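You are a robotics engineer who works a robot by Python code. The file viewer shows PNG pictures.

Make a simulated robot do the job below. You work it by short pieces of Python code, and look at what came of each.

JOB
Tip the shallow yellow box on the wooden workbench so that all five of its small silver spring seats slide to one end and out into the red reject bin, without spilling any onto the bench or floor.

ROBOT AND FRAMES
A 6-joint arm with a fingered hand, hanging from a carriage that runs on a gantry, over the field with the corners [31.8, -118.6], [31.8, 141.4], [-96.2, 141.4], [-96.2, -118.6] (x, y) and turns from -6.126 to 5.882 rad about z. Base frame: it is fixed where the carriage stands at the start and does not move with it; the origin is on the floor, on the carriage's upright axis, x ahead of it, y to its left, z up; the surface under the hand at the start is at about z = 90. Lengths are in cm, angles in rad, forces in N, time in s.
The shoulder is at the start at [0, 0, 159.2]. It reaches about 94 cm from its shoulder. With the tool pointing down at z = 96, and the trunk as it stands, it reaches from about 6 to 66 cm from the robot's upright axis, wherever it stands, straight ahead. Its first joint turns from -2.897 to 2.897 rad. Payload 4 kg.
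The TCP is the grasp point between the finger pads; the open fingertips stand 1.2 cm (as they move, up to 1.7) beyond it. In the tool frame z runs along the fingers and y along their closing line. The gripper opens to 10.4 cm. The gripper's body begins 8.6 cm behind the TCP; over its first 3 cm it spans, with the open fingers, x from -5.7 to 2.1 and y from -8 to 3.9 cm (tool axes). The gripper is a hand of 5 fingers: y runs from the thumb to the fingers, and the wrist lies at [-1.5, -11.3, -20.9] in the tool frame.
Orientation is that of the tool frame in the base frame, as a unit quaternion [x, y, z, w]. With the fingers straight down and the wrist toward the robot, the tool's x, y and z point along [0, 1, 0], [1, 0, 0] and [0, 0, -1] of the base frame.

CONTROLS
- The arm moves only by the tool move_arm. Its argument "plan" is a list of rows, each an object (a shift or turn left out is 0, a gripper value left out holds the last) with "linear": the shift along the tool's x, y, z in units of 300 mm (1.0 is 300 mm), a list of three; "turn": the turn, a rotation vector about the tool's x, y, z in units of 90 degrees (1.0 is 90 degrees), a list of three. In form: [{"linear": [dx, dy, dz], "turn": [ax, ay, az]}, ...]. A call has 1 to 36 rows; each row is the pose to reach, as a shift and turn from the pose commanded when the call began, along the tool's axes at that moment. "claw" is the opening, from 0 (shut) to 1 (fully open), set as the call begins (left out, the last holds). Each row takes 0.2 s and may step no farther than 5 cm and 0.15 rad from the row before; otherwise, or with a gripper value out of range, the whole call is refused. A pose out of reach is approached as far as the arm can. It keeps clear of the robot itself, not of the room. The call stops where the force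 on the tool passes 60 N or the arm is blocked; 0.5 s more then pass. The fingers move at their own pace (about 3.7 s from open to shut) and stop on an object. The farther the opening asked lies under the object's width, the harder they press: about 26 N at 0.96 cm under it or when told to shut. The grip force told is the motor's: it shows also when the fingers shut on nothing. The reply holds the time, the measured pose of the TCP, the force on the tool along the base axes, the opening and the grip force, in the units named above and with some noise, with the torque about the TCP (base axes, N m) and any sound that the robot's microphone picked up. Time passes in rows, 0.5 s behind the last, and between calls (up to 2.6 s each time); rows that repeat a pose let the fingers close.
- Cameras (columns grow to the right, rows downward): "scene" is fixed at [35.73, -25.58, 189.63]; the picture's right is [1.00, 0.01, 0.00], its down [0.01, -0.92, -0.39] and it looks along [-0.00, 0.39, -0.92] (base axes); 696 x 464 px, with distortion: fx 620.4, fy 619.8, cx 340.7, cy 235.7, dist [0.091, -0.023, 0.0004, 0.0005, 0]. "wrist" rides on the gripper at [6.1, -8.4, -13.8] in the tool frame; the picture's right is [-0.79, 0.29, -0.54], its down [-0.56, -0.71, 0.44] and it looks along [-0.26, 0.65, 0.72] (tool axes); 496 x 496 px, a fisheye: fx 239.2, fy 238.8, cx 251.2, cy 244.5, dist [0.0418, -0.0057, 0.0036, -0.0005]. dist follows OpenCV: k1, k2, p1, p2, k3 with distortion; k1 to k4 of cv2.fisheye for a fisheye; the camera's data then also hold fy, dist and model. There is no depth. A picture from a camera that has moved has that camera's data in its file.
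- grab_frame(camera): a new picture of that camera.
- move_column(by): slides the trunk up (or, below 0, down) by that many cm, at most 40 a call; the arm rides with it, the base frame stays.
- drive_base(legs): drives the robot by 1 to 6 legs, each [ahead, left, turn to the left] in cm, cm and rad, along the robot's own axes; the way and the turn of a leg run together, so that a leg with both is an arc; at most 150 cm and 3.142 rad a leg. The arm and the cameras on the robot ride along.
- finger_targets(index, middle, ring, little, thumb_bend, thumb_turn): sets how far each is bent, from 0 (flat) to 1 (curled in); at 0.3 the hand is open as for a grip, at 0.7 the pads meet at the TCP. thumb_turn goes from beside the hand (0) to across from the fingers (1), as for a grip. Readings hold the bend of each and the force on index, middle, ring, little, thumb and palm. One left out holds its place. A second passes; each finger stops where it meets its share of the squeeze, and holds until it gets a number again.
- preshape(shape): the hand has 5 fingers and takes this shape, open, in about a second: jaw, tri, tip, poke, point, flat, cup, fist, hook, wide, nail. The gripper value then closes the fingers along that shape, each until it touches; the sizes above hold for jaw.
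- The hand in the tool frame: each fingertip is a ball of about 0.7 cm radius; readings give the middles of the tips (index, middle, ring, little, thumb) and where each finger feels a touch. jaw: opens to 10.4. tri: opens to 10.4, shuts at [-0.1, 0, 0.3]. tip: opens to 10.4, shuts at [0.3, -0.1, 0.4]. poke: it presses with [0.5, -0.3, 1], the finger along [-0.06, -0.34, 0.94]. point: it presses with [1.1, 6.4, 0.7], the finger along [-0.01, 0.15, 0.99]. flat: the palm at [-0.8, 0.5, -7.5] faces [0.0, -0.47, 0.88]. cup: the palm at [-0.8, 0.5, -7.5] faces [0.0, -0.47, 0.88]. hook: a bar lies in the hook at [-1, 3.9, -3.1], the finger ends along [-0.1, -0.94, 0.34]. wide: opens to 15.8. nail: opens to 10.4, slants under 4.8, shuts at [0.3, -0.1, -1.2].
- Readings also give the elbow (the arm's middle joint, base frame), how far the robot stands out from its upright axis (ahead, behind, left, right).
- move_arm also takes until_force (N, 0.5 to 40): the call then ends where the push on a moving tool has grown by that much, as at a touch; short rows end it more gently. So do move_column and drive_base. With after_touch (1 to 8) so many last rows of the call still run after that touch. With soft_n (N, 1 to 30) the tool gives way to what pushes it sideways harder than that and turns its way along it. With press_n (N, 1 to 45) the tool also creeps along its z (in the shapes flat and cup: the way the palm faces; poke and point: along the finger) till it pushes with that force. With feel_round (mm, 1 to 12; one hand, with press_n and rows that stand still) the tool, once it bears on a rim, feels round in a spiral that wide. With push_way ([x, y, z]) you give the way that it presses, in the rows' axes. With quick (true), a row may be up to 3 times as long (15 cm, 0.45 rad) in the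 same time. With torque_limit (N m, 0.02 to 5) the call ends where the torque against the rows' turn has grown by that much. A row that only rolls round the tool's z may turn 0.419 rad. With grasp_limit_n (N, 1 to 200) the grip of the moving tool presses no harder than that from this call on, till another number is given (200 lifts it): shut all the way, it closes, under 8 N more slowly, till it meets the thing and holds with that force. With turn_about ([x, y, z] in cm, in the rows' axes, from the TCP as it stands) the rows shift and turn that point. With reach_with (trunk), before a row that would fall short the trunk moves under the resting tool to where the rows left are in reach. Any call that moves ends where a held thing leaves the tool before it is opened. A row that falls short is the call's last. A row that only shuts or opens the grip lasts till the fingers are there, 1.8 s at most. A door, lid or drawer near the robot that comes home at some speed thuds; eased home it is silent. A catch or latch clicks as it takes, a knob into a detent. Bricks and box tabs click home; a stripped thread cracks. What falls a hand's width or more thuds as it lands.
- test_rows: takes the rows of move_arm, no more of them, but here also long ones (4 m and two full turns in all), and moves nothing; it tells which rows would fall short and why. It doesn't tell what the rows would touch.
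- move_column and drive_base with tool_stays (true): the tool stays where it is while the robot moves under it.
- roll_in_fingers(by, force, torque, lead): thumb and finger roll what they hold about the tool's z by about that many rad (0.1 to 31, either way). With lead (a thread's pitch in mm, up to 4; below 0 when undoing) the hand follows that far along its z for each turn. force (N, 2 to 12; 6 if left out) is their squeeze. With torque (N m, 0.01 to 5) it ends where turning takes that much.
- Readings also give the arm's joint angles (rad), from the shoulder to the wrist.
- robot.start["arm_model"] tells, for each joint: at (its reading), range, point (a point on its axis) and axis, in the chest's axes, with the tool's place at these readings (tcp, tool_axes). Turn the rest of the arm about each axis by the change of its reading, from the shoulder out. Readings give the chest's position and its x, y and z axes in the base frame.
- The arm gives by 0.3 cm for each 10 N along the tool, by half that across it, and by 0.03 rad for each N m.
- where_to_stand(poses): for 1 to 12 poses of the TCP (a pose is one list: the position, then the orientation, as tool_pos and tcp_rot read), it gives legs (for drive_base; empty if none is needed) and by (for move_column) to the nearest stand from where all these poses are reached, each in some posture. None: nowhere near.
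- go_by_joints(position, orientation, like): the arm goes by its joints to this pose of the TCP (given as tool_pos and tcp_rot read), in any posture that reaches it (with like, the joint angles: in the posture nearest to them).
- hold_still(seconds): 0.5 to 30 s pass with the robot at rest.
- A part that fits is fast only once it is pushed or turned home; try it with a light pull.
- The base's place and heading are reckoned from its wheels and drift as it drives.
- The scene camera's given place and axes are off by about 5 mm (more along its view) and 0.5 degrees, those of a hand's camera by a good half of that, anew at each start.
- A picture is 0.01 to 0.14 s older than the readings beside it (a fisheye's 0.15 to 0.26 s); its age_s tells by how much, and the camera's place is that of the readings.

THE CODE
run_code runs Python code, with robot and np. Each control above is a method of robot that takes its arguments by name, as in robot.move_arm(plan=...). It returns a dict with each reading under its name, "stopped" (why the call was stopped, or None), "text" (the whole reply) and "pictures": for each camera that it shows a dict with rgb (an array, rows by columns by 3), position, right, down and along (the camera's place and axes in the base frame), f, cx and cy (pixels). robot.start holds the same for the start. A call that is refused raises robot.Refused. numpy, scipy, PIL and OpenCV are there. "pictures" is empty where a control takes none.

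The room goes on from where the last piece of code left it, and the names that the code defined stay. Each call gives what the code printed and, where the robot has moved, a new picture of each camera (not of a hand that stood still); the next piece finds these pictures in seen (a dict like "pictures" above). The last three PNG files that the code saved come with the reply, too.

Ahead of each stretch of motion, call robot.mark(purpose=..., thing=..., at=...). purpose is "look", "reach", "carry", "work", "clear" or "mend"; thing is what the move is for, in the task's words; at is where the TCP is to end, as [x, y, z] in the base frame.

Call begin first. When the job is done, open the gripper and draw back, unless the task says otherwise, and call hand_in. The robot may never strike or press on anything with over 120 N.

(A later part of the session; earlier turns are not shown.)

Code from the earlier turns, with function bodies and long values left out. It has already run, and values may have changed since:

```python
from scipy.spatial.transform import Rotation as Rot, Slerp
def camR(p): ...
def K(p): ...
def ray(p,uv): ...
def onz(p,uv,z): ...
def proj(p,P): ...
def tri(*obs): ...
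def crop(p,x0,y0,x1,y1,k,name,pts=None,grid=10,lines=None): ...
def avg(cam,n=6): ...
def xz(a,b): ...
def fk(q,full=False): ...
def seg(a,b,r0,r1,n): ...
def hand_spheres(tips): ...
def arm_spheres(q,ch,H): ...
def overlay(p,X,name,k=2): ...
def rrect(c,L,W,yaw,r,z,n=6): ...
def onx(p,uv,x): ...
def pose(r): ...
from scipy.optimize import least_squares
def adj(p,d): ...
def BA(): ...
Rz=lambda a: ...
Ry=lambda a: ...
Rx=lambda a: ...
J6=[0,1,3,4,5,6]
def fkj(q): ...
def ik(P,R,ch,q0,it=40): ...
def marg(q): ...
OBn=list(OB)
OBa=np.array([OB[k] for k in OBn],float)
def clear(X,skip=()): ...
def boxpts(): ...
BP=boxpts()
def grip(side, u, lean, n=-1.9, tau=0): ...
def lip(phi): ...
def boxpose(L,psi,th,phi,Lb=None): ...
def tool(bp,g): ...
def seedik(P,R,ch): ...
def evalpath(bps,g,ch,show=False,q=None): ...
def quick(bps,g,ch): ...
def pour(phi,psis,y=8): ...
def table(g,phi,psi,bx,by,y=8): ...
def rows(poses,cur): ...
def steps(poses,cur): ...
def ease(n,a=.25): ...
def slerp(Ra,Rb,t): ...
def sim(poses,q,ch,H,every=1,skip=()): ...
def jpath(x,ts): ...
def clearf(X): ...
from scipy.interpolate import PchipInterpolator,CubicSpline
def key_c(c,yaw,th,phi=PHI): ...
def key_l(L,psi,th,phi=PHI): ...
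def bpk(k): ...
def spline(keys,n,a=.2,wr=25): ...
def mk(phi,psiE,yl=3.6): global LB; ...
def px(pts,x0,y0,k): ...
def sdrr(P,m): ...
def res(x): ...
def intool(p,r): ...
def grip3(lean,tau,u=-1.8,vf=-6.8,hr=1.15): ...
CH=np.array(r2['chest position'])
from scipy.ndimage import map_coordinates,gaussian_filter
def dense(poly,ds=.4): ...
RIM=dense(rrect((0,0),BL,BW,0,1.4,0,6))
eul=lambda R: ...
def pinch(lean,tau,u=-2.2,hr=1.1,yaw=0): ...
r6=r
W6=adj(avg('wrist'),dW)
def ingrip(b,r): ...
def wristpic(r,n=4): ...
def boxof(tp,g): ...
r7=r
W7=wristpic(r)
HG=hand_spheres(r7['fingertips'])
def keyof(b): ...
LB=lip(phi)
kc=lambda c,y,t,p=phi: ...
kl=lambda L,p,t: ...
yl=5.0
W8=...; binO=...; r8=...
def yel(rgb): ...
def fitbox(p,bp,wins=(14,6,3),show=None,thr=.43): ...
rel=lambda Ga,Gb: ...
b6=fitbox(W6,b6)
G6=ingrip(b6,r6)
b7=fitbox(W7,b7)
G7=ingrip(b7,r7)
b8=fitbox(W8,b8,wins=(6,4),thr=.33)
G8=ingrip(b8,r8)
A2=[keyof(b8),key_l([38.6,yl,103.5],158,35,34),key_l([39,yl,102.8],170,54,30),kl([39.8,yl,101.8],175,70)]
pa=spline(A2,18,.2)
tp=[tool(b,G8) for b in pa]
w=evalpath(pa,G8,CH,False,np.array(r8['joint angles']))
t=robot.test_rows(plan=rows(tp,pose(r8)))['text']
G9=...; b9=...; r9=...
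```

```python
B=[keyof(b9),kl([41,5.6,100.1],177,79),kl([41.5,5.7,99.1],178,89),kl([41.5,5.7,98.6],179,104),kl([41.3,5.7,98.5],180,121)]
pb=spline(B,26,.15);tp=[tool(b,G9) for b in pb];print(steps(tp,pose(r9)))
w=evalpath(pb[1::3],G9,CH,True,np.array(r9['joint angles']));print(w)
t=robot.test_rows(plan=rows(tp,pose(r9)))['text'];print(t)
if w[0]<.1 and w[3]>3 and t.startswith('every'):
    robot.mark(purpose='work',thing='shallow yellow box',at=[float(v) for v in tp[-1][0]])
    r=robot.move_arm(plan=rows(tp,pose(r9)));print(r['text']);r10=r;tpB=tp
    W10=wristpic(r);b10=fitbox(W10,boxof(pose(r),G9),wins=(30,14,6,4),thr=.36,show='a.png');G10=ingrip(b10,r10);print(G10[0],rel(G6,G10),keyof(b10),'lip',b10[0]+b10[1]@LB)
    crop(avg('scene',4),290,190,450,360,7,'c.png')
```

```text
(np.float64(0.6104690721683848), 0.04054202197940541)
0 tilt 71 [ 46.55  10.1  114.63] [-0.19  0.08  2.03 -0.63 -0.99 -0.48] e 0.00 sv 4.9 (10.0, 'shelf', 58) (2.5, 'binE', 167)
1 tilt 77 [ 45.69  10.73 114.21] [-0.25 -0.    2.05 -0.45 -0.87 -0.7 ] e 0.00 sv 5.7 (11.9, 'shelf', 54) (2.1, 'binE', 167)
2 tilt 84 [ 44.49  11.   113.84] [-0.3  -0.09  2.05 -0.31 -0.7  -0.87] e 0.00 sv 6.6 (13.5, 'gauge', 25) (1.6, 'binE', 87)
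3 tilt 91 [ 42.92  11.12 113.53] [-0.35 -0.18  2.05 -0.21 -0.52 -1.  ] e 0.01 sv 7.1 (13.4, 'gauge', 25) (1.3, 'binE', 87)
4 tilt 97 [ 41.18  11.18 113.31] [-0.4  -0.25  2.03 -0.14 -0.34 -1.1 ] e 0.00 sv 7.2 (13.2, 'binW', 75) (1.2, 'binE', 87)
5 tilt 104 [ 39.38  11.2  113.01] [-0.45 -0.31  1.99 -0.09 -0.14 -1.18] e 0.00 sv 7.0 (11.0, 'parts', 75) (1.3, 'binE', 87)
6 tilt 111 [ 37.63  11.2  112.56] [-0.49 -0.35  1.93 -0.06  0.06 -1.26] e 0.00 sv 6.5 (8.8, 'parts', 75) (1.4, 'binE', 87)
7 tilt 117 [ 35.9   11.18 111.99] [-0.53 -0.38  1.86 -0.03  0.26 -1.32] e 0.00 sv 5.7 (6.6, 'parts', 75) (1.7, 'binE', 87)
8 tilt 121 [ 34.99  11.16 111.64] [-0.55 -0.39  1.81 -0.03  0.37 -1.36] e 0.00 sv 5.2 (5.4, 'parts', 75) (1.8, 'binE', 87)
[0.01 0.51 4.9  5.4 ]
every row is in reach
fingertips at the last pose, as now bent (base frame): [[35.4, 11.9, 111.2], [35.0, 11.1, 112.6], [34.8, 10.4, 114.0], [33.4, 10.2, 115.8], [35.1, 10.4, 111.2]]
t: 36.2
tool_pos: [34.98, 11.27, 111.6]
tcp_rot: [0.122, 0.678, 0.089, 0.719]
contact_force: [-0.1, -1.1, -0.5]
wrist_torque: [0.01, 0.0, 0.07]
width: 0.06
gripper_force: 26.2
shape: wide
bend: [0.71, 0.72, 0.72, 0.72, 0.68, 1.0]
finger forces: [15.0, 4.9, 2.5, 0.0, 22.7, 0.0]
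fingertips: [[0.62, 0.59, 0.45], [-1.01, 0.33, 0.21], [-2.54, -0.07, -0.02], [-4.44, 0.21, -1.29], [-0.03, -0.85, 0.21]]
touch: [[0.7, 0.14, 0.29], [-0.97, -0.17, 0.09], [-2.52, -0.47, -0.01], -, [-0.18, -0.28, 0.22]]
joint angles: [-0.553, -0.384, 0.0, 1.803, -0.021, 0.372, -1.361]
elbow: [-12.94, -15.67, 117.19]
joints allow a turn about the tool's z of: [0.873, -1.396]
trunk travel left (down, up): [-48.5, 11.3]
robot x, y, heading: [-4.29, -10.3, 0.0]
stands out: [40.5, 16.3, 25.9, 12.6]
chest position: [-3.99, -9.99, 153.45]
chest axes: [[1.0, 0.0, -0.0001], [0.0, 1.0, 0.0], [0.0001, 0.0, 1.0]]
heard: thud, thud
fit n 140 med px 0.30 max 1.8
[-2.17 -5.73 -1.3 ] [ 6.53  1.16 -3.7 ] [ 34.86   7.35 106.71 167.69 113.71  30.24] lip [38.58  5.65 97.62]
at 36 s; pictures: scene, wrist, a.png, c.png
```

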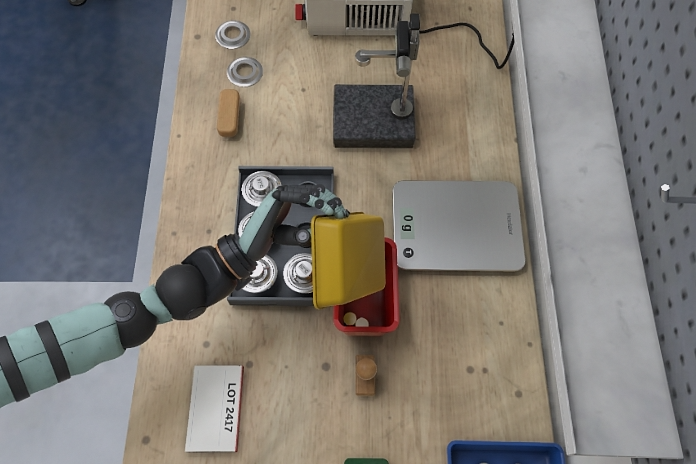

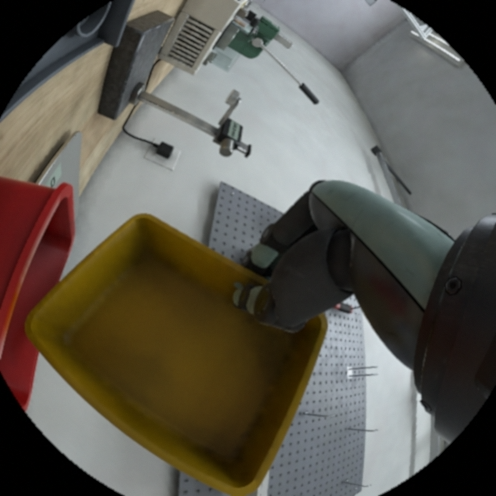

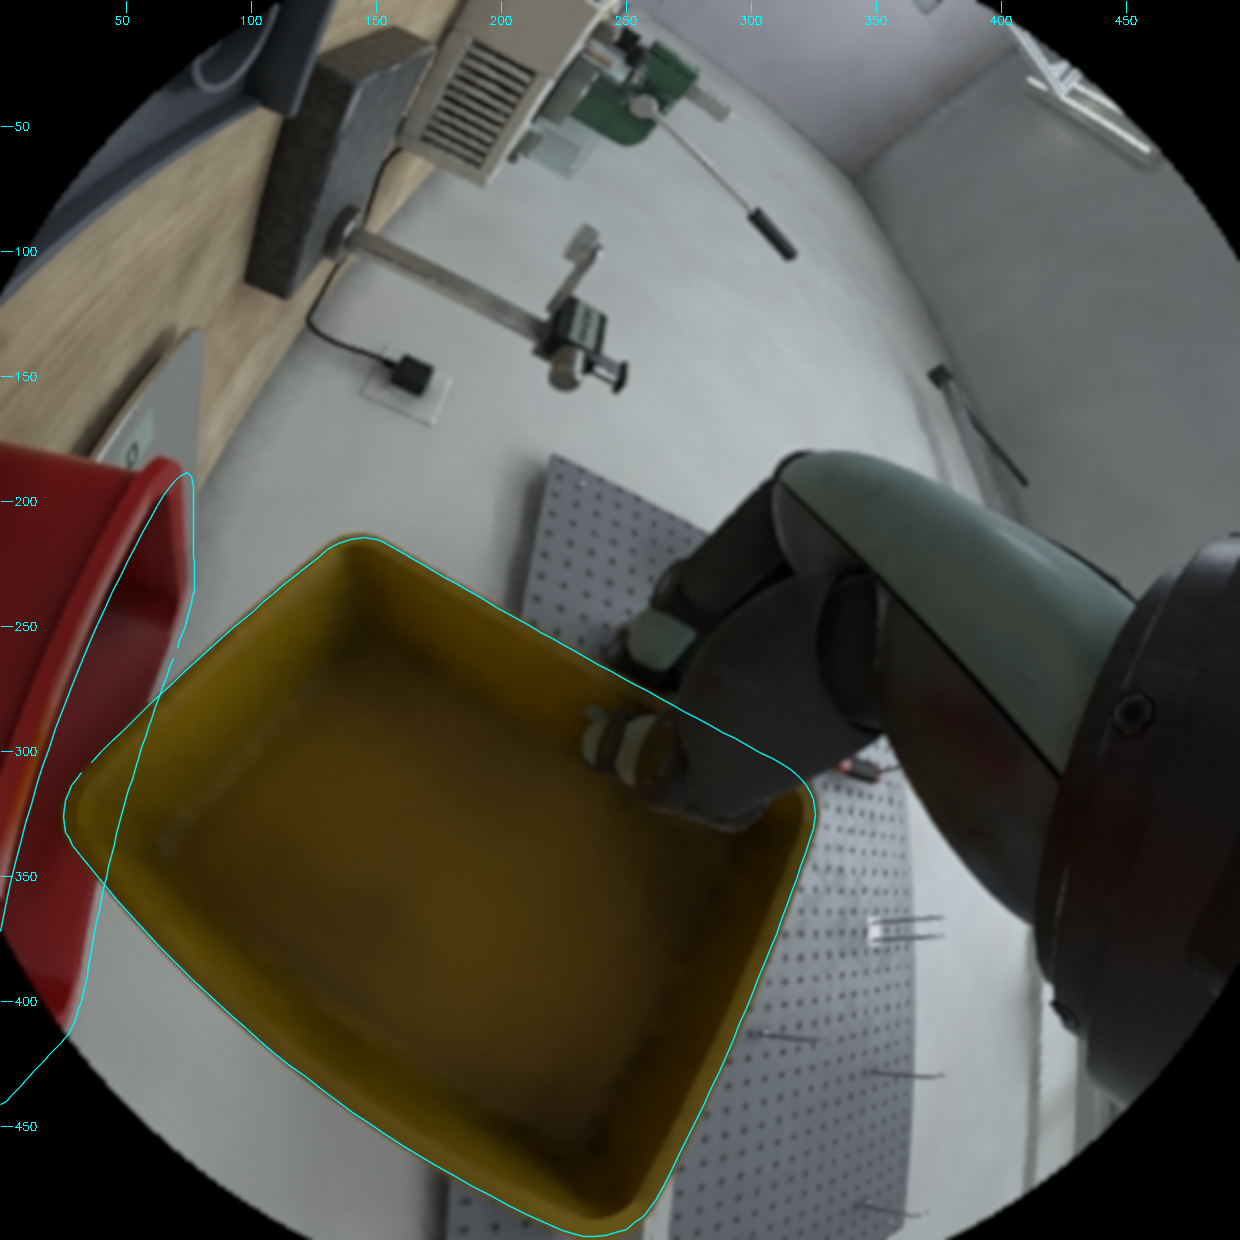

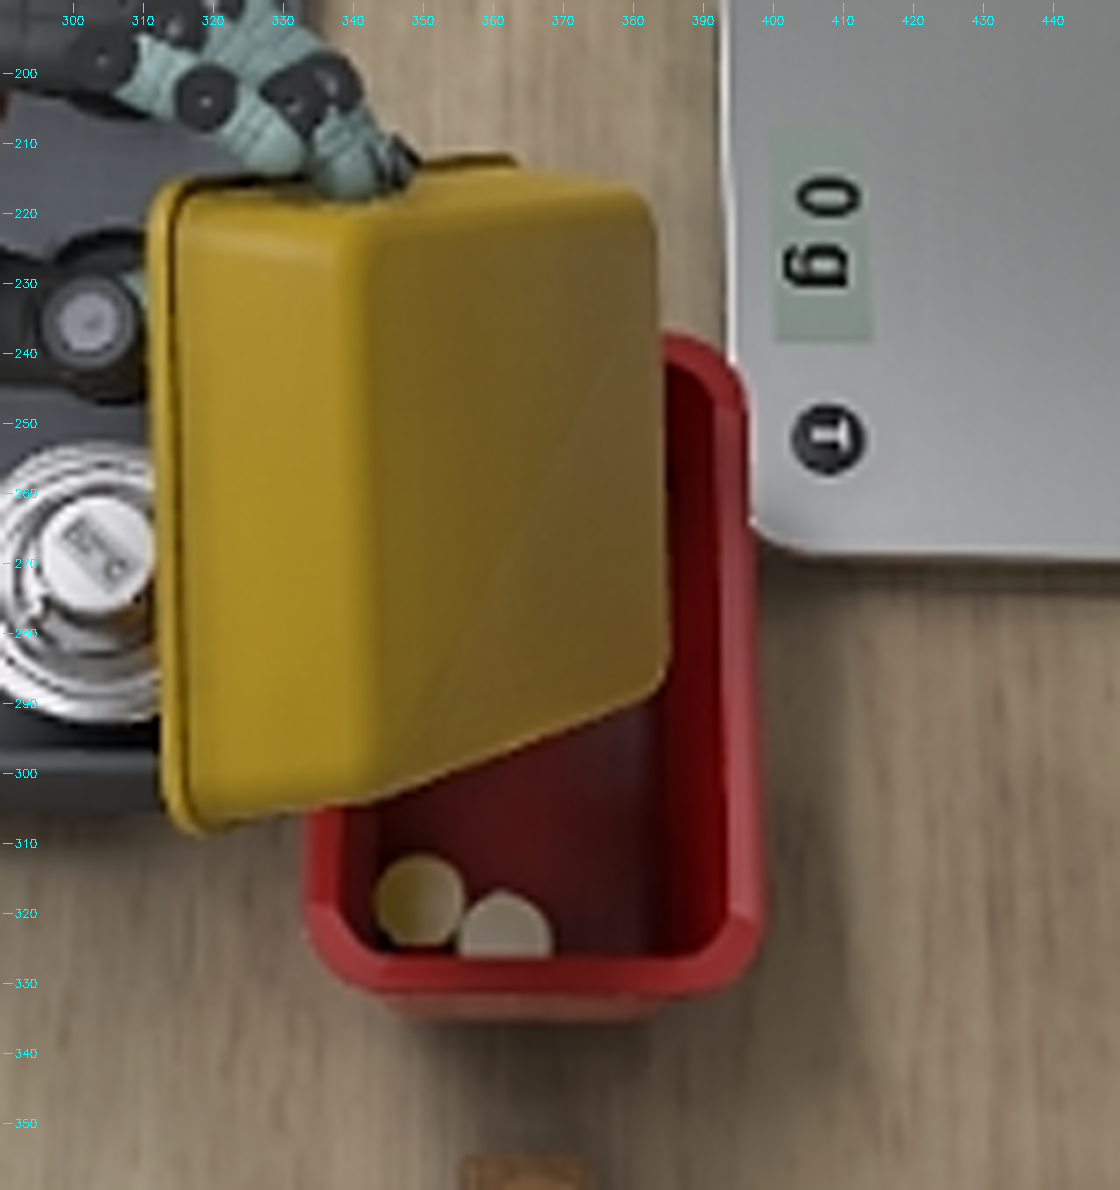

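```python
OBs=OBa.copy()
for k in('binW','binE','binS','binN'): OBa[OBn.index(k),0:2]-=.3
Gm=(G10[0],slerp(G10[1],G7[1],.4))
home=(np.array([57.0,-3.57,94.05]),Rz(7.5))
tl=lambda k,g:tool(bpk(k),g)
keys=[pose(r10),tl(kl([41.5,5.4,101.3],178,100),G9),tl(kl([40.3,5,102.3],175,72),G9),tl(key_l([39,5,103],169,52,30),G8),tl(key_l([38.6,5,103.3],156,33,36),G8),tl(kc([47.3,4,106],108,11,32),G7),tl(kc([50.3,.8,105.5],65,5,38),G7),tl(kc([54,-2.2,103.3],25,4,45),G7),tool((home[0]+[-.6,0,3.2],home[1]),Gm)]
from scipy.spatial.transform import RotationSpline
def tspline(keys,n,a,wr=25):
    d=[0]
    for p,q in zip(keys[:-1],keys[1:]): d.append(d[-1]+np.hypot(np.linalg.norm(p[0]-q[0]),wr*Rot.from_matrix(p[1].T@q[1]).magnitude()))
    d=np.array(d)/d[-1];f=PchipInterpolator(d,[k[0] for k in keys]);g=RotationSpline(d,Rot.from_matrix([k[1] for k in keys]))
    return [(f(t),g(t).as_matrix()) for t in ease(n,a)]
back=tspline(keys,36,.13);print(steps(back,pose(r10)))
q=np.array(r10['joint angles'])
for i,tpp in enumerate(back):
    q,e,sv=ik(*tpp,CH,q)
    if i%2: print(i,tpp[0],q[J6],'e %.2f sv %.1f'%(e,sv),clear(arm_spheres(q,CH,HG)),[clear(np.c_[BP@b[1].T+b[0],np.zeros(len(BP))])[:2] for b in(boxof(tpp,G10),boxof(tpp,G8))])
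print(robot.test_rows(plan=rows(back,pose(r10)))['text'])
```

```text
(np.float64(2.0419955455363143), 0.1414523138761115)
1 [ 36.06  11.23 112.77] [-0.54 -0.38  1.89 -0.02  0.23 -1.32] e 0.00 sv 5.8 (7.4, 'parts', 75) [(2.6, 'binE'), (2.0, 'binE')]
3 [ 38.73  11.06 115.21] [-0.48 -0.33  2.04 -0.06 -0.12 -1.21] e 0.00 sv 6.7 (12.4, 'parts', 75) [(4.0, 'binE'), (3.2, 'binE')]
5 [ 41.84  10.77 115.83] [-0.39 -0.21  2.11 -0.16 -0.5  -1.05] e 0.00 sv 6.7 (13.7, 'gauge', 25) [(4.1, 'binE'), (3.5, 'binE')]
7 [ 44.88  10.32 115.76] [-0.27 -0.04  2.1  -0.38 -0.84 -0.78] e 0.00 sv 5.5 (11.9, 'shelf', 54) [(4.4, 'binE'), (3.8, 'binE')]
9 [ 47.47   9.61 115.47] [-0.15  0.17  2.01 -0.82 -1.07 -0.28] e 0.00 sv 4.3 (8.2, 'shelf', 58) [(5.2, 'binE'), (3.7, 'binE')]
11 [ 49.61   8.3  114.01] [-0.07  0.35  1.83 -1.19 -1.13  0.2 ] e 0.00 sv 4.8 (6.2, 'shelf', 58) [(5.4, 'binE'), (3.2, 'binE')]
13 [ 51.06   5.64 112.49] [-0.    0.44  1.69 -1.32 -1.14  0.47] e 0.00 sv 5.6 (6.5, 'shelf', 60) [(5.3, 'binE'), (3.0, 'binE')]
15 [ 52.15   2.74 110.69] [ 0.07  0.49  1.56 -1.35 -1.13  0.64] e 0.00 sv 6.6 (6.1, 'shelf', 71) [(5.0, 'binE'), (2.8, 'binE')]
17 [ 52.99   3.06 107.8 ] [ 0.08  0.55  1.35 -1.28 -1.1   0.73] e 0.00 sv 8.2 (5.0, 'shelf', 73) [(4.3, 'binE'), (2.2, 'binE')]
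19 [ 53.61   3.58 105.51] [ 0.09  0.59  1.19 -1.2  -1.05  0.82] e 0.00 sv 9.5 (4.2, 'shelf', 74) [(4.1, 'binE'), (2.0, 'binE')]
21 [ 54.09   1.97 105.1 ] [ 0.11  0.55  1.23 -1.13 -1.06  0.96] e 0.00 sv 9.3 (5.1, 'shelf', 74) [(5.0, 'binE'), (2.5, 'binE')]
23 [ 54.46  -1.1  104.88] [ 0.13  0.45  1.38 -0.95 -1.13  1.02] e 0.00 sv 7.4 (7.1, 'wall', 36) [(5.4, 'binE'), (2.8, 'binE')]
25 [ 54.61  -3.8  104.54] [ 0.08  0.33  1.53 -0.51 -1.21  0.89] e 0.00 sv 4.9 (7.7, 'wall', 25) [(5.4, 'binE'), (2.8, 'binE')]
27 [ 54.55  -5.81 103.99] [-0.06  0.28  1.58  0.19 -1.23  0.58] e 0.00 sv 4.1 (8.6, 'wall', 25) [(5.0, 'binE'), (2.5, 'binE')]
29 [ 54.45  -7.56 103.14] [-0.17  0.31  1.53  0.73 -1.16  0.38] e 0.01 sv 5.3 (9.3, 'blue', 57) [(3.7, 'wall'), (1.9, 'binE')]
31 [ 54.47  -8.73 101.49] [-0.24  0.34  1.42  0.98 -1.04  0.41] e 0.00 sv 7.6 (7.7, 'blue', 57) [(2.7, 'wall'), (1.8, 'binE')]
33 [54.82 -9.37 97.71] [-0.29  0.37  1.23  1.   -0.89  0.62] e 0.00 sv 10.5 (4.8, 'blue', 55) [(2.0, 'wall'), (2.0, 'wall')]
35 [54.99 -9.54 95.95] [-0.3   0.4   1.12  1.   -0.83  0.73] e 0.00 sv 11.0 (3.5, 'blue', 55) [(1.7, 'wall'), (1.2, 'bench')]
every row is in reach
fingertips at the last pose, as now bent (base frame): [[55.8, -9.8, 95.8], [54.3, -10.0, 95.3], [52.7, -10.1, 94.9], [50.7, -11.1, 95.3], [54.9, -8.7, 95.8]]
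at 36 s; pictures: scene, wrist
```

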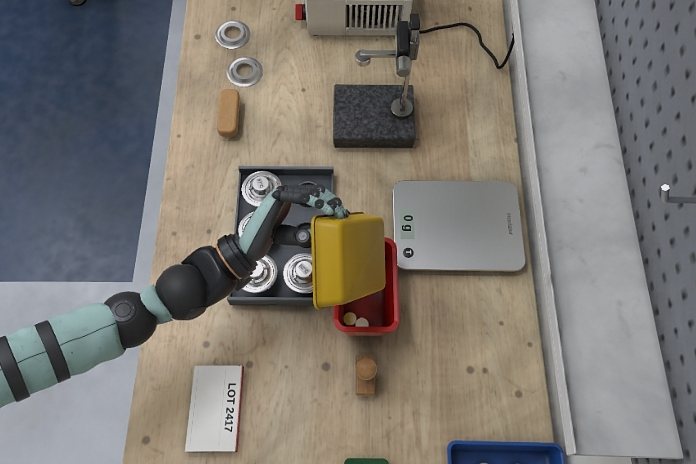

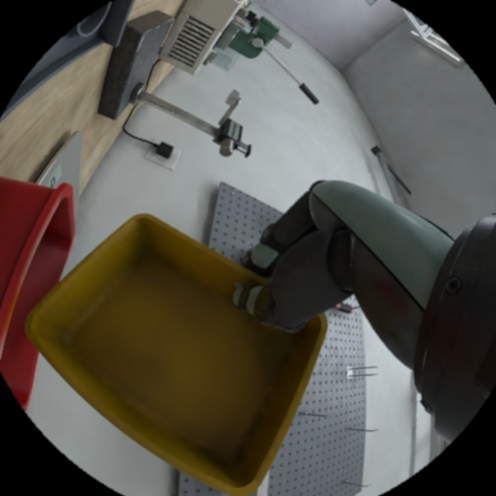

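```python
keys[4]=(np.array([keys[4][0][0],5.2,keys[4][0][2]-.3]),keys[4][1]);keys[5]=(np.array([keys[5][0][0],2.6,keys[5][0][2]+.2]),keys[5][1])
back=tspline(keys,36,.13);st=steps(back,pose(r10));print(st)
q=np.array(r10['joint angles']);cs=[]
for tpp in back:
    q,e,sv=ik(*tpp,CH,q);cs.append([-e,marg(q),clear(arm_spheres(q,CH,HG))[0]]+[clear(np.c_[BP@b[1].T+b[0],np.zeros(len(BP))])[0] for b in(boxof(tpp,G10),boxof(tpp,G8))])
m=np.min(cs,0);print(m)
t=robot.test_rows(plan=rows(back,pose(r10)))['text'];print(t)
if m[0]>-.1 and m[2]>3 and m[3:].min()>1 and t.startswith('every'):
    robot.mark(purpose='carry',thing='shallow yellow box',at=[float(v) for v in tool(home,Gm)[0]])
    r=robot.move_arm(plan=rows(back,pose(r10)));print(r['text']);r11=r
    W11=wristpic(r);b11=fitbox(W11,boxof(pose(r),Gm),wins=(30,14,6,4),thr=.38,show='a.png');G11=ingrip(b11,r11);print(G11[0],rel(G6,G11),b11[0],eul(b11[1]))
    crop(avg('scene',4),290,190,450,360,7,'c.png')
```

```text
(np.float64(1.9181875766374097), 0.1419314074518929)
[-0.01  0.2   3.5   1.7   1.2 ]
every row is in reach
fingertips at the last pose, as now bent (base frame): [[55.8, -9.8, 95.8], [54.3, -10.0, 95.3], [52.7, -10.1, 94.9], [50.7, -11.1, 95.3], [54.9, -8.7, 95.8]]
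t: 43.8
tool_pos: [54.84, -9.5, 95.95]
tcp_rot: [0.967, 0.145, 0.204, -0.053]
contact_force: [-0.3, 0.1, -0.7]
wrist_torque: [-0.07, -0.02, 0.05]
width: 0.0
gripper_force: 25.8
shape: wide
bend: [0.7, 0.72, 0.72, 0.72, 0.68, 1.0]
finger forces: [13.5, 5.1, 2.7, 0.0, 21.3, 0.1]
fingertips: [[0.57, 0.41, 0.37], [-1.04, 0.16, 0.15], [-2.59, 0.02, -0.09], [-4.44, 0.21, -1.29], [0.02, -0.98, 0.25]]
touch: [[0.58, -0.05, 0.43], [-0.87, -0.23, 0.19], [-2.52, -0.44, -0.05], -, [0.04, -0.36, 0.2]]
joint angles: [-0.3, 0.394, 0.0, 1.124, 0.993, -0.827, 0.738]
elbow: [13.01, -4.71, 120.17]
joints allow a turn about the tool's z of: [1.571, -2.618]
trunk travel left (down, up): [-48.5, 11.3]
robot x, y, heading: [-4.29, -10.3, 0.0]
stands out: [60.9, 9.4, 17.8, 9.4]
chest position: [-3.98, -9.98, 153.45]
chest axes: [[1.0, 0.0, 0.0], [0.0, 1.0, 0.0], [0.0, 0.0, 1.0]]
fit n 140 med px 0.13 max 0.8
[-2.16 -5.82 -1.43] [-2.37  4.2  -3.56] [56.3  -3.36 96.86] [ 6.98  1.93 -4.36]
at 44 s; pictures: scene, wrist, a.png, c.png
```

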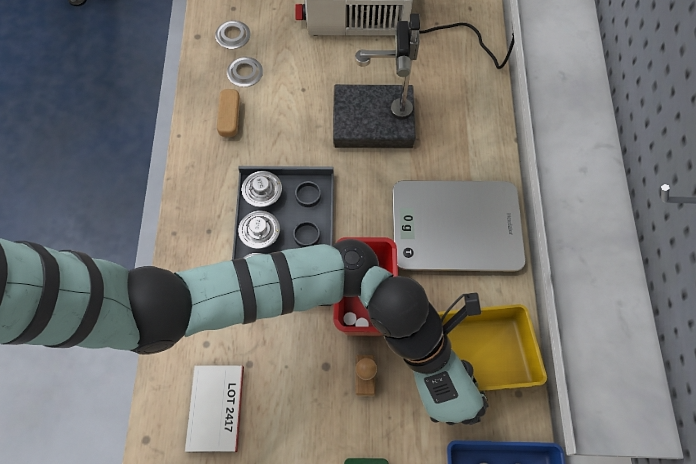

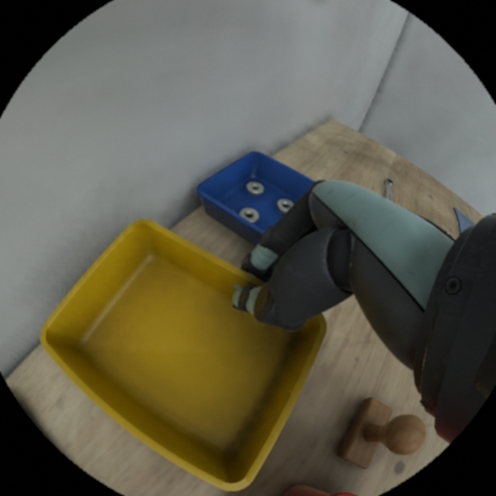

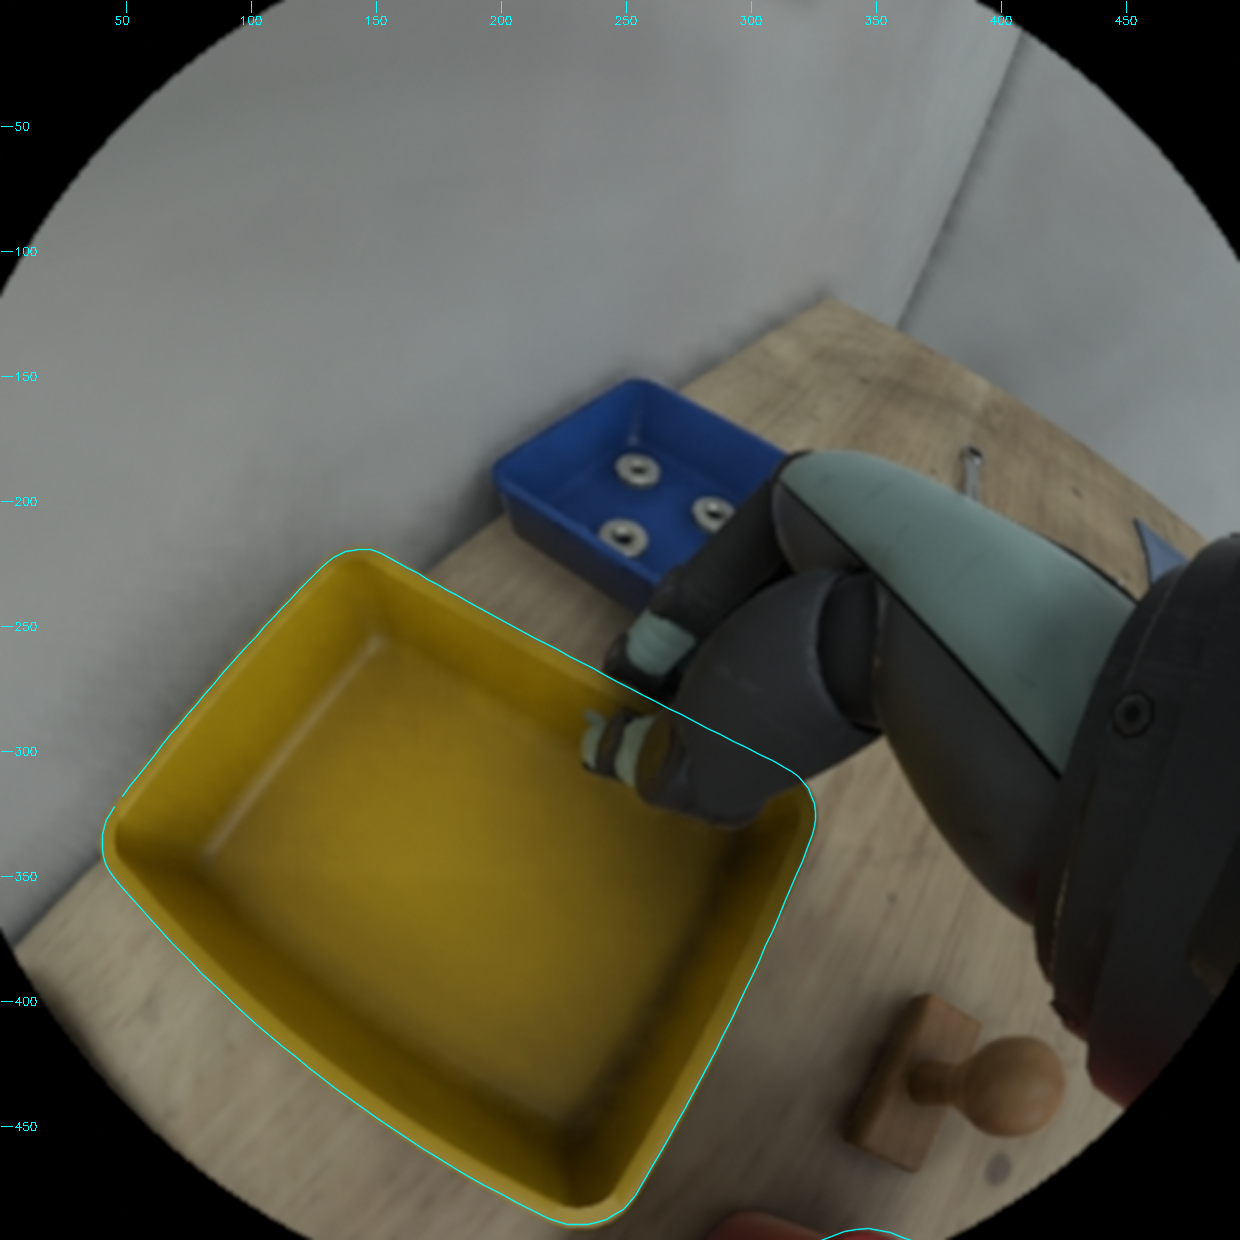

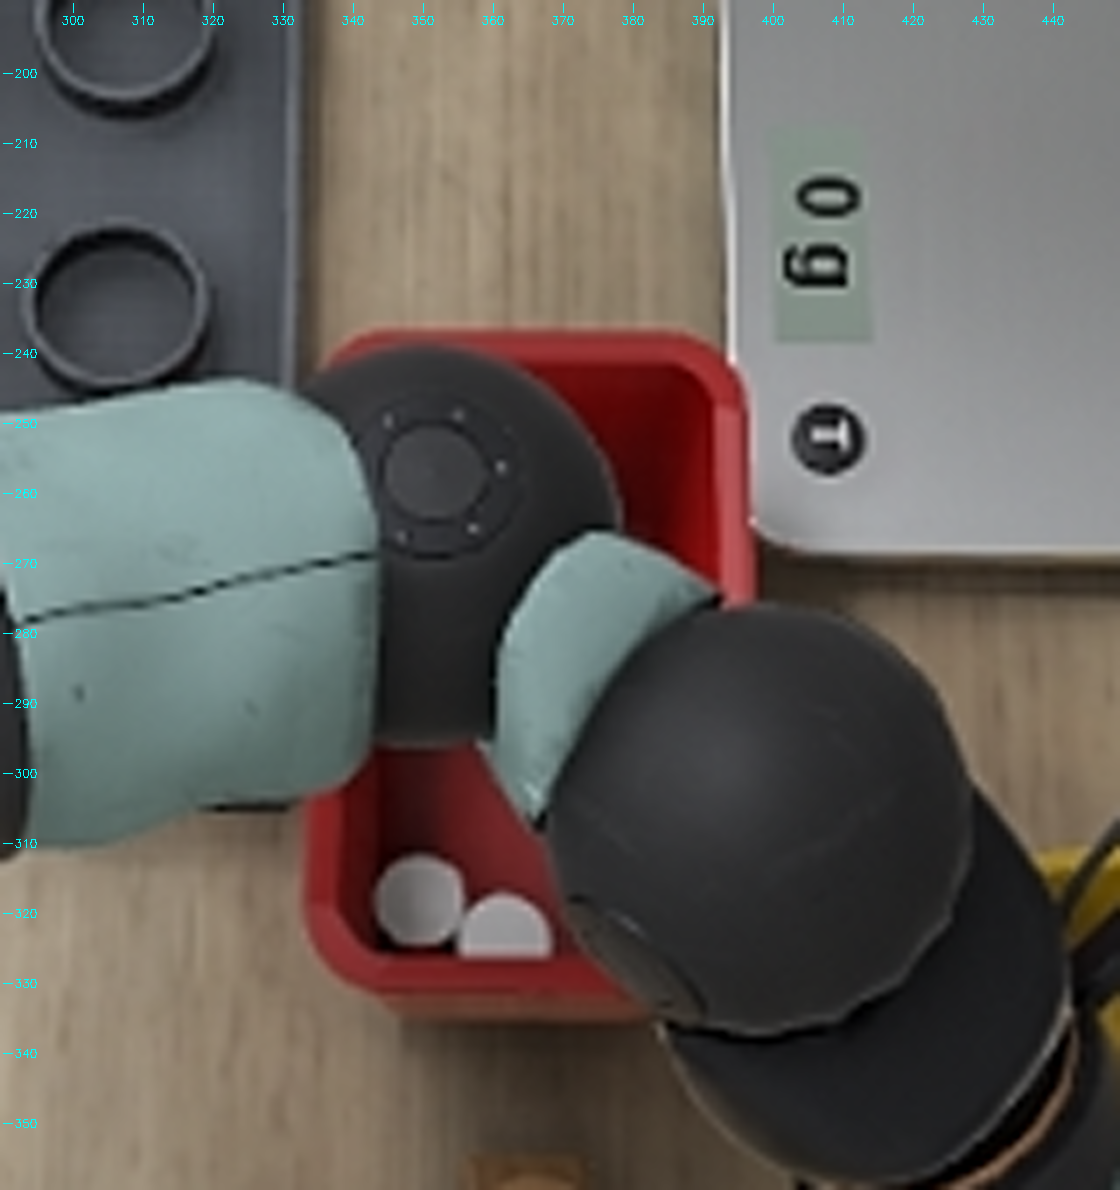

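```python
cur=pose(r11);tg=tool((home[0]+[0,0,-.12],home[1]),G11)
path=[(np.r_[cur[0][:2]+(tg[0]-cur[0])[:2]*min(1,t*1.3),cur[0][2]+(tg[0][2]-cur[0][2])*t],slerp(cur[1],tg[1],min(1,t*1.3))) for t in ease(7,.4)]
robot.mark(purpose='carry',thing='shallow yellow box',at=[float(v) for v in tg[0]])
r=robot.move_arm(plan=rows(path,cur),until_force=4);print(r['text']);r12=r
W12=wristpic(r);b12=fitbox(W12,boxof(pose(r),G11),thr=.4);print(b12[0],eul(b12[1]))
cur=pose(r12);Pe=np.array([41,-15,110.]);Re=Rz(25)@cur[1]
a=cur[0];c1=a+[0,0,9];c2=a+[-3,-1,14]
out=[cur]*3+[((1-t)**3*a+3*t*(1-t)**2*c1+3*t*t*(1-t)*c2+t**3*Pe,slerp(cur[1],Re,max(0,(t-.15)/.85)**1.5)) for t in ease(14,.3)]
print(steps(out,cur));sim(out,np.array(r['joint angles']),CH,HG,2);print(robot.test_rows(plan=rows(out,cur))['text'])
```

```text
t: 45.8
tool_pos: [55.83, -9.57, 92.51]
tcp_rot: [0.962, 0.141, 0.218, -0.089]
contact_force: [-0.6, -0.1, 0.1]
wrist_torque: [0.0, 0.06, 0.02]
width: 0.0
gripper_force: 25.9
shape: wide
bend: [0.71, 0.72, 0.72, 0.72, 0.68, 1.0]
finger forces: [13.7, 5.7, 2.2, 0.0, 21.7, 0.1]
fingertips: [[0.57, 0.41, 0.37], [-1.04, 0.16, 0.15], [-2.59, 0.02, -0.09], [-4.44, 0.21, -1.29], [0.02, -0.98, 0.25]]
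touch: [[0.54, 0.03, 0.44], [-0.91, -0.19, 0.18], [-2.51, -0.46, 0.03], -, [0.03, -0.39, 0.26]]
joint angles: [-0.239, 0.382, 0.0, 1.037, 0.766, -0.785, 0.949]
elbow: [13.09, -6.06, 119.95]
joints allow a turn about the tool's z of: [1.396, -2.094]
trunk travel left (down, up): [-48.5, 11.3]
robot x, y, heading: [-4.29, -10.3, 0.0]
stands out: [61.7, 9.4, 15.1, 9.4]
chest position: [-3.98, -9.98, 153.45]
chest axes: [[1.0, 0.0, 0.0], [0.0, 1.0, 0.0], [0.0, 0.0, 1.0]]
fit n 135 med px 0.20 max 1.9
[57.08 -3.49 93.96] [ 8.51 -0.41  0.15]
(np.float64(2.700330920292126), 0.05985301965765698)
0 [55.83 -9.57 92.51] [-0.24  0.38  1.04  0.77 -0.79  0.95] e 0.00 sv 10.7 (0.3, 'bench', 46)
2 [55.83 -9.57 92.51] [-0.24  0.38  1.04  0.77 -0.79  0.95] e 0.00 sv 10.7 (0.3, 'bench', 46)
4 [55.79 -9.58 94.23] [-0.25  0.38  1.11  0.82 -0.83  0.89] e 0.00 sv 11.3 (1.7, 'blue', 54)
6 [55.3  -9.75 98.03] [-0.26  0.36  1.26  0.95 -0.92  0.72] e 0.00 sv 9.9 (4.6, 'blue', 55)
8 [ 53.93 -10.24 101.72] [-0.25  0.32  1.45  1.05 -1.01  0.51] e 0.00 sv 7.9 (7.2, 'blue', 57)
10 [ 51.47 -11.12 104.8 ] [-0.22  0.27  1.64  1.14 -1.1   0.28] e 0.00 sv 5.8 (9.4, 'stamp', 57)
12 [ 47.73 -12.5  107.38] [-0.18  0.2   1.85  1.23 -1.21  0.02] e 0.00 sv 3.5 (10.2, 'stamp', 46)
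14 [ 43.2  -14.18 109.3 ] [-0.11  0.14  2.04  1.43 -1.33 -0.34] e 0.00 sv 1.4 (11.6, 'stamp', 69)
16 [ 41. -15. 110.] [-0.08  0.15  2.1   1.47 -1.39 -0.65] e 6.00 sv 0.5 (13.2, 'stamp', 69)
every row is in reach
fingertips at the last pose, as now bent (base frame): [[41.7, -14.9, 109.8], [40.4, -15.8, 109.3], [39.1, -16.7, 108.8], [37.7, -18.3, 109.1], [40.3, -14.4, 109.8]]
at 46 s; pictures: scene, wrist
```

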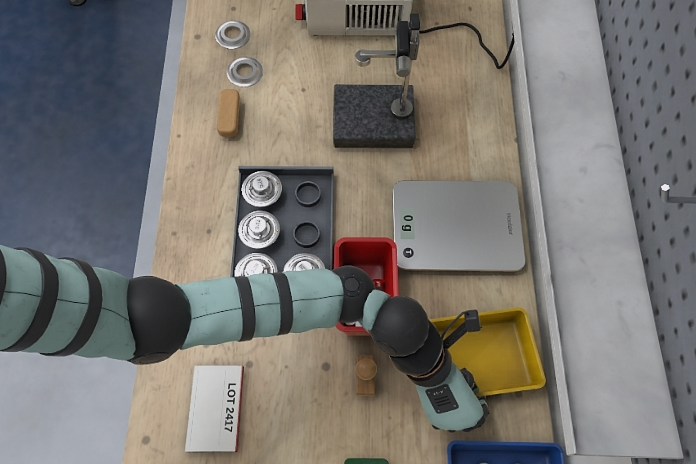

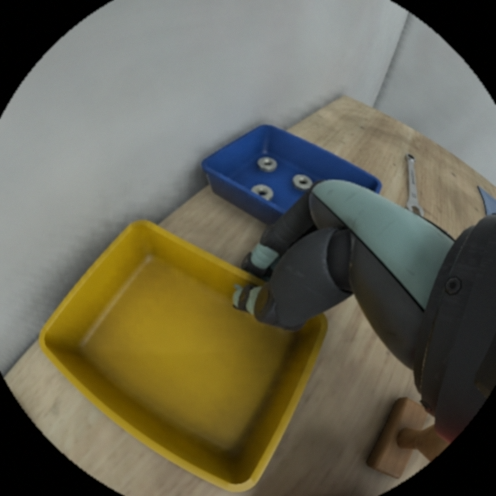

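```python
Pe=np.array([44,-14,109.]);Re=Ry(-15)@Rz(35)@cur[1]
out=[cur]*3+[((1-t)**3*a+3*t*(1-t)**2*c1+3*t*t*(1-t)*c2+t**3*Pe,slerp(cur[1],Re,max(0,(t-.15)/.85)**1.3)) for t in ease(14,.3)]
print(steps(out,cur));q=sim(out,np.array(r12['joint angles']),CH,HG,2);t=robot.test_rows(plan=rows(out,cur))['text'];print(t)
if t.startswith('every') and marg(q)>.15:
    robot.mark(purpose='clear',thing='shallow yellow box',at=[float(v) for v in Pe])
    r=robot.move_arm(plan=rows(out,cur),claw=0.6);print(r['text'])
    S13=avg('scene');W13=avg('wrist')
    crop(S13,310,220,430,350,8,'c.png');crop(W13,0,0,496,496,2.5,'a.png',grid=0)
```

```text
(np.float64(2.1203396522238767), 0.08270691670076974)
0 [55.83 -9.57 92.51] [-0.24  0.38  1.04  0.77 -0.79  0.95] e 0.00 sv 10.7 (0.3, 'bench', 46)
2 [55.83 -9.57 92.51] [-0.24  0.38  1.04  0.77 -0.79  0.95] e 0.00 sv 10.7 (0.3, 'bench', 46)
4 [55.79 -9.58 94.23] [-0.25  0.38  1.11  0.82 -0.83  0.89] e 0.00 sv 11.3 (1.7, 'blue', 54)
6 [55.34 -9.74 98.02] [-0.25  0.35  1.27  0.92 -0.91  0.73] e 0.00 sv 9.9 (4.5, 'blue', 55)
8 [ 54.13 -10.17 101.65] [-0.23  0.27  1.49  0.91 -0.96  0.58] e 0.00 sv 8.0 (6.9, 'blue', 57)
10 [ 52.09 -10.92 104.59] [-0.17  0.16  1.71  0.76 -1.01  0.53] e 0.00 sv 6.2 (9.1, 'blue', 57)
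12 [ 49.12 -12.03 106.91] [-0.03  0.02  1.9   0.38 -1.05  0.64] e 0.01 sv 4.9 (10.5, 'stamp', 57)
14 [ 45.65 -13.36 108.48] [ 0.22 -0.09  2.03 -0.2  -1.02  0.89] e 0.00 sv 4.6 (11.0, 'stamp', 46)
16 [ 44. -14. 109.] [ 0.35 -0.11  2.06 -0.47 -0.98  1.  ] e 0.00 sv 4.8 (11.3, 'stamp', 69)
every row is in reach
fingertips at the last pose, as now bent (base frame): [[44.6, -13.8, 109.0], [43.7, -14.8, 108.2], [42.7, -15.9, 107.5], [41.6, -17.8, 107.4], [43.3, -13.5, 108.7]]
t: 51.6
tool_pos: [43.81, -14.11, 108.92]
tcp_rot: [0.842, 0.439, 0.298, -0.094]
contact_force: [0.0, -0.4, 0.6]
wrist_torque: [-0.04, -0.01, 0.02]
width: 9.36
gripper_force: 0.1
shape: wide
bend: [0.34, 0.34, 0.33, 0.34, 0.34, 0.98]
finger forces: [0.1, 0.1, 0.0, 0.0, 0.0, 0.0]
fingertips: [[1.12, 5.47, 0.41], [-0.93, 5.47, 0.35], [-3.06, 5.53, 0.08], [-5.4, 5.04, -1.57], [-0.02, -5.47, 0.29]]
joint angles: [0.36, -0.115, 0.0, 2.063, -0.485, -0.967, 1.012]
elbow: [-4.82, -9.78, 115.65]
joints allow a turn about the tool's z of: [0.175, -1.047]
trunk travel left (down, up): [-48.5, 11.3]
robot x, y, heading: [-4.29, -10.3, 0.0]
stands out: [54.0, 9.4, 9.4, 13.4]
chest position: [-3.98, -9.98, 153.45]
chest axes: [[1.0, 0.0, -0.0001], [0.0, 1.0, 0.0001], [0.0001, -0.0001, 1.0]]
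at 52 s; pictures: scene, wrist, c.png, a.png
```

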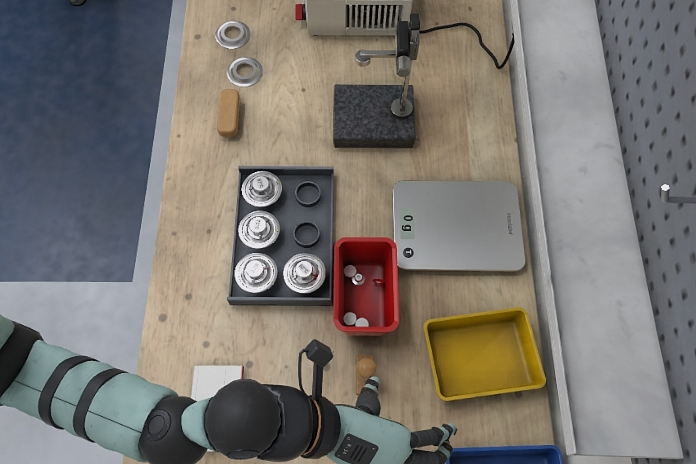

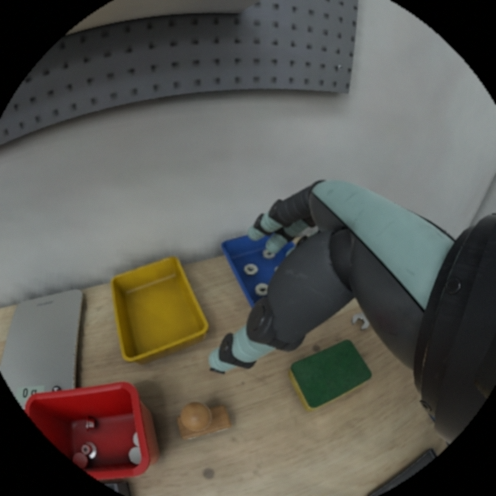

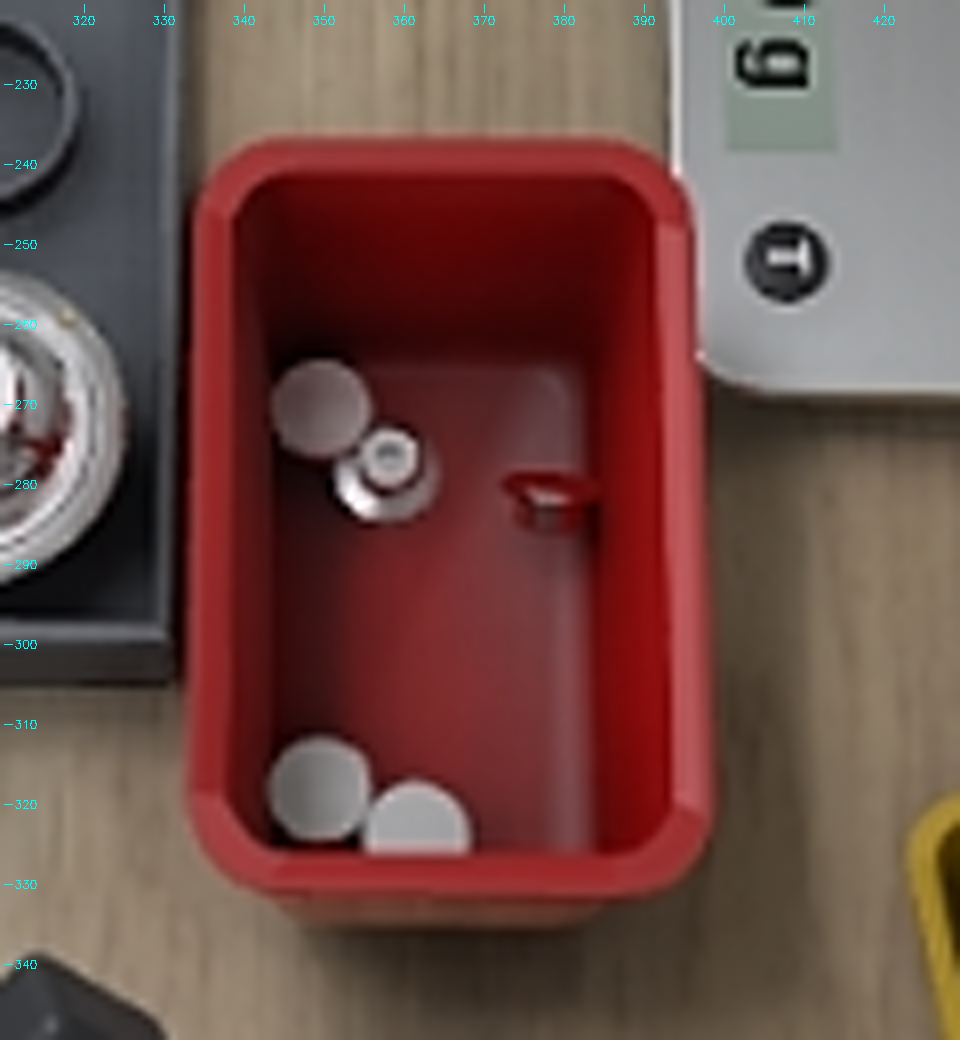

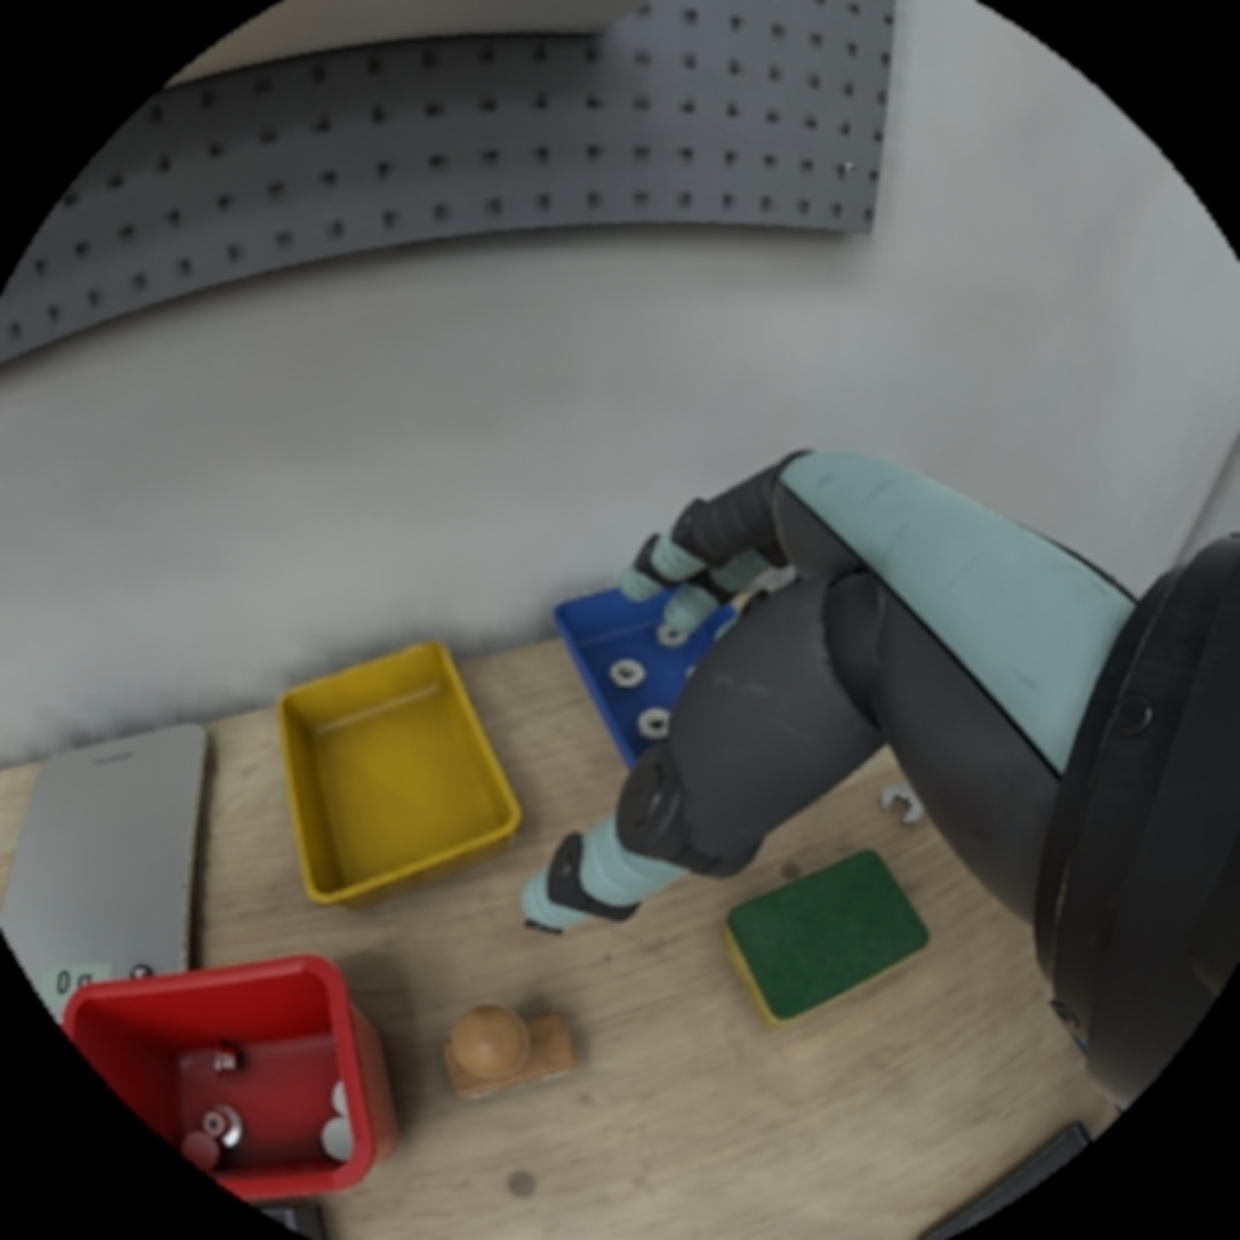

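Request:
hand_in()

```text
Handed in.
```

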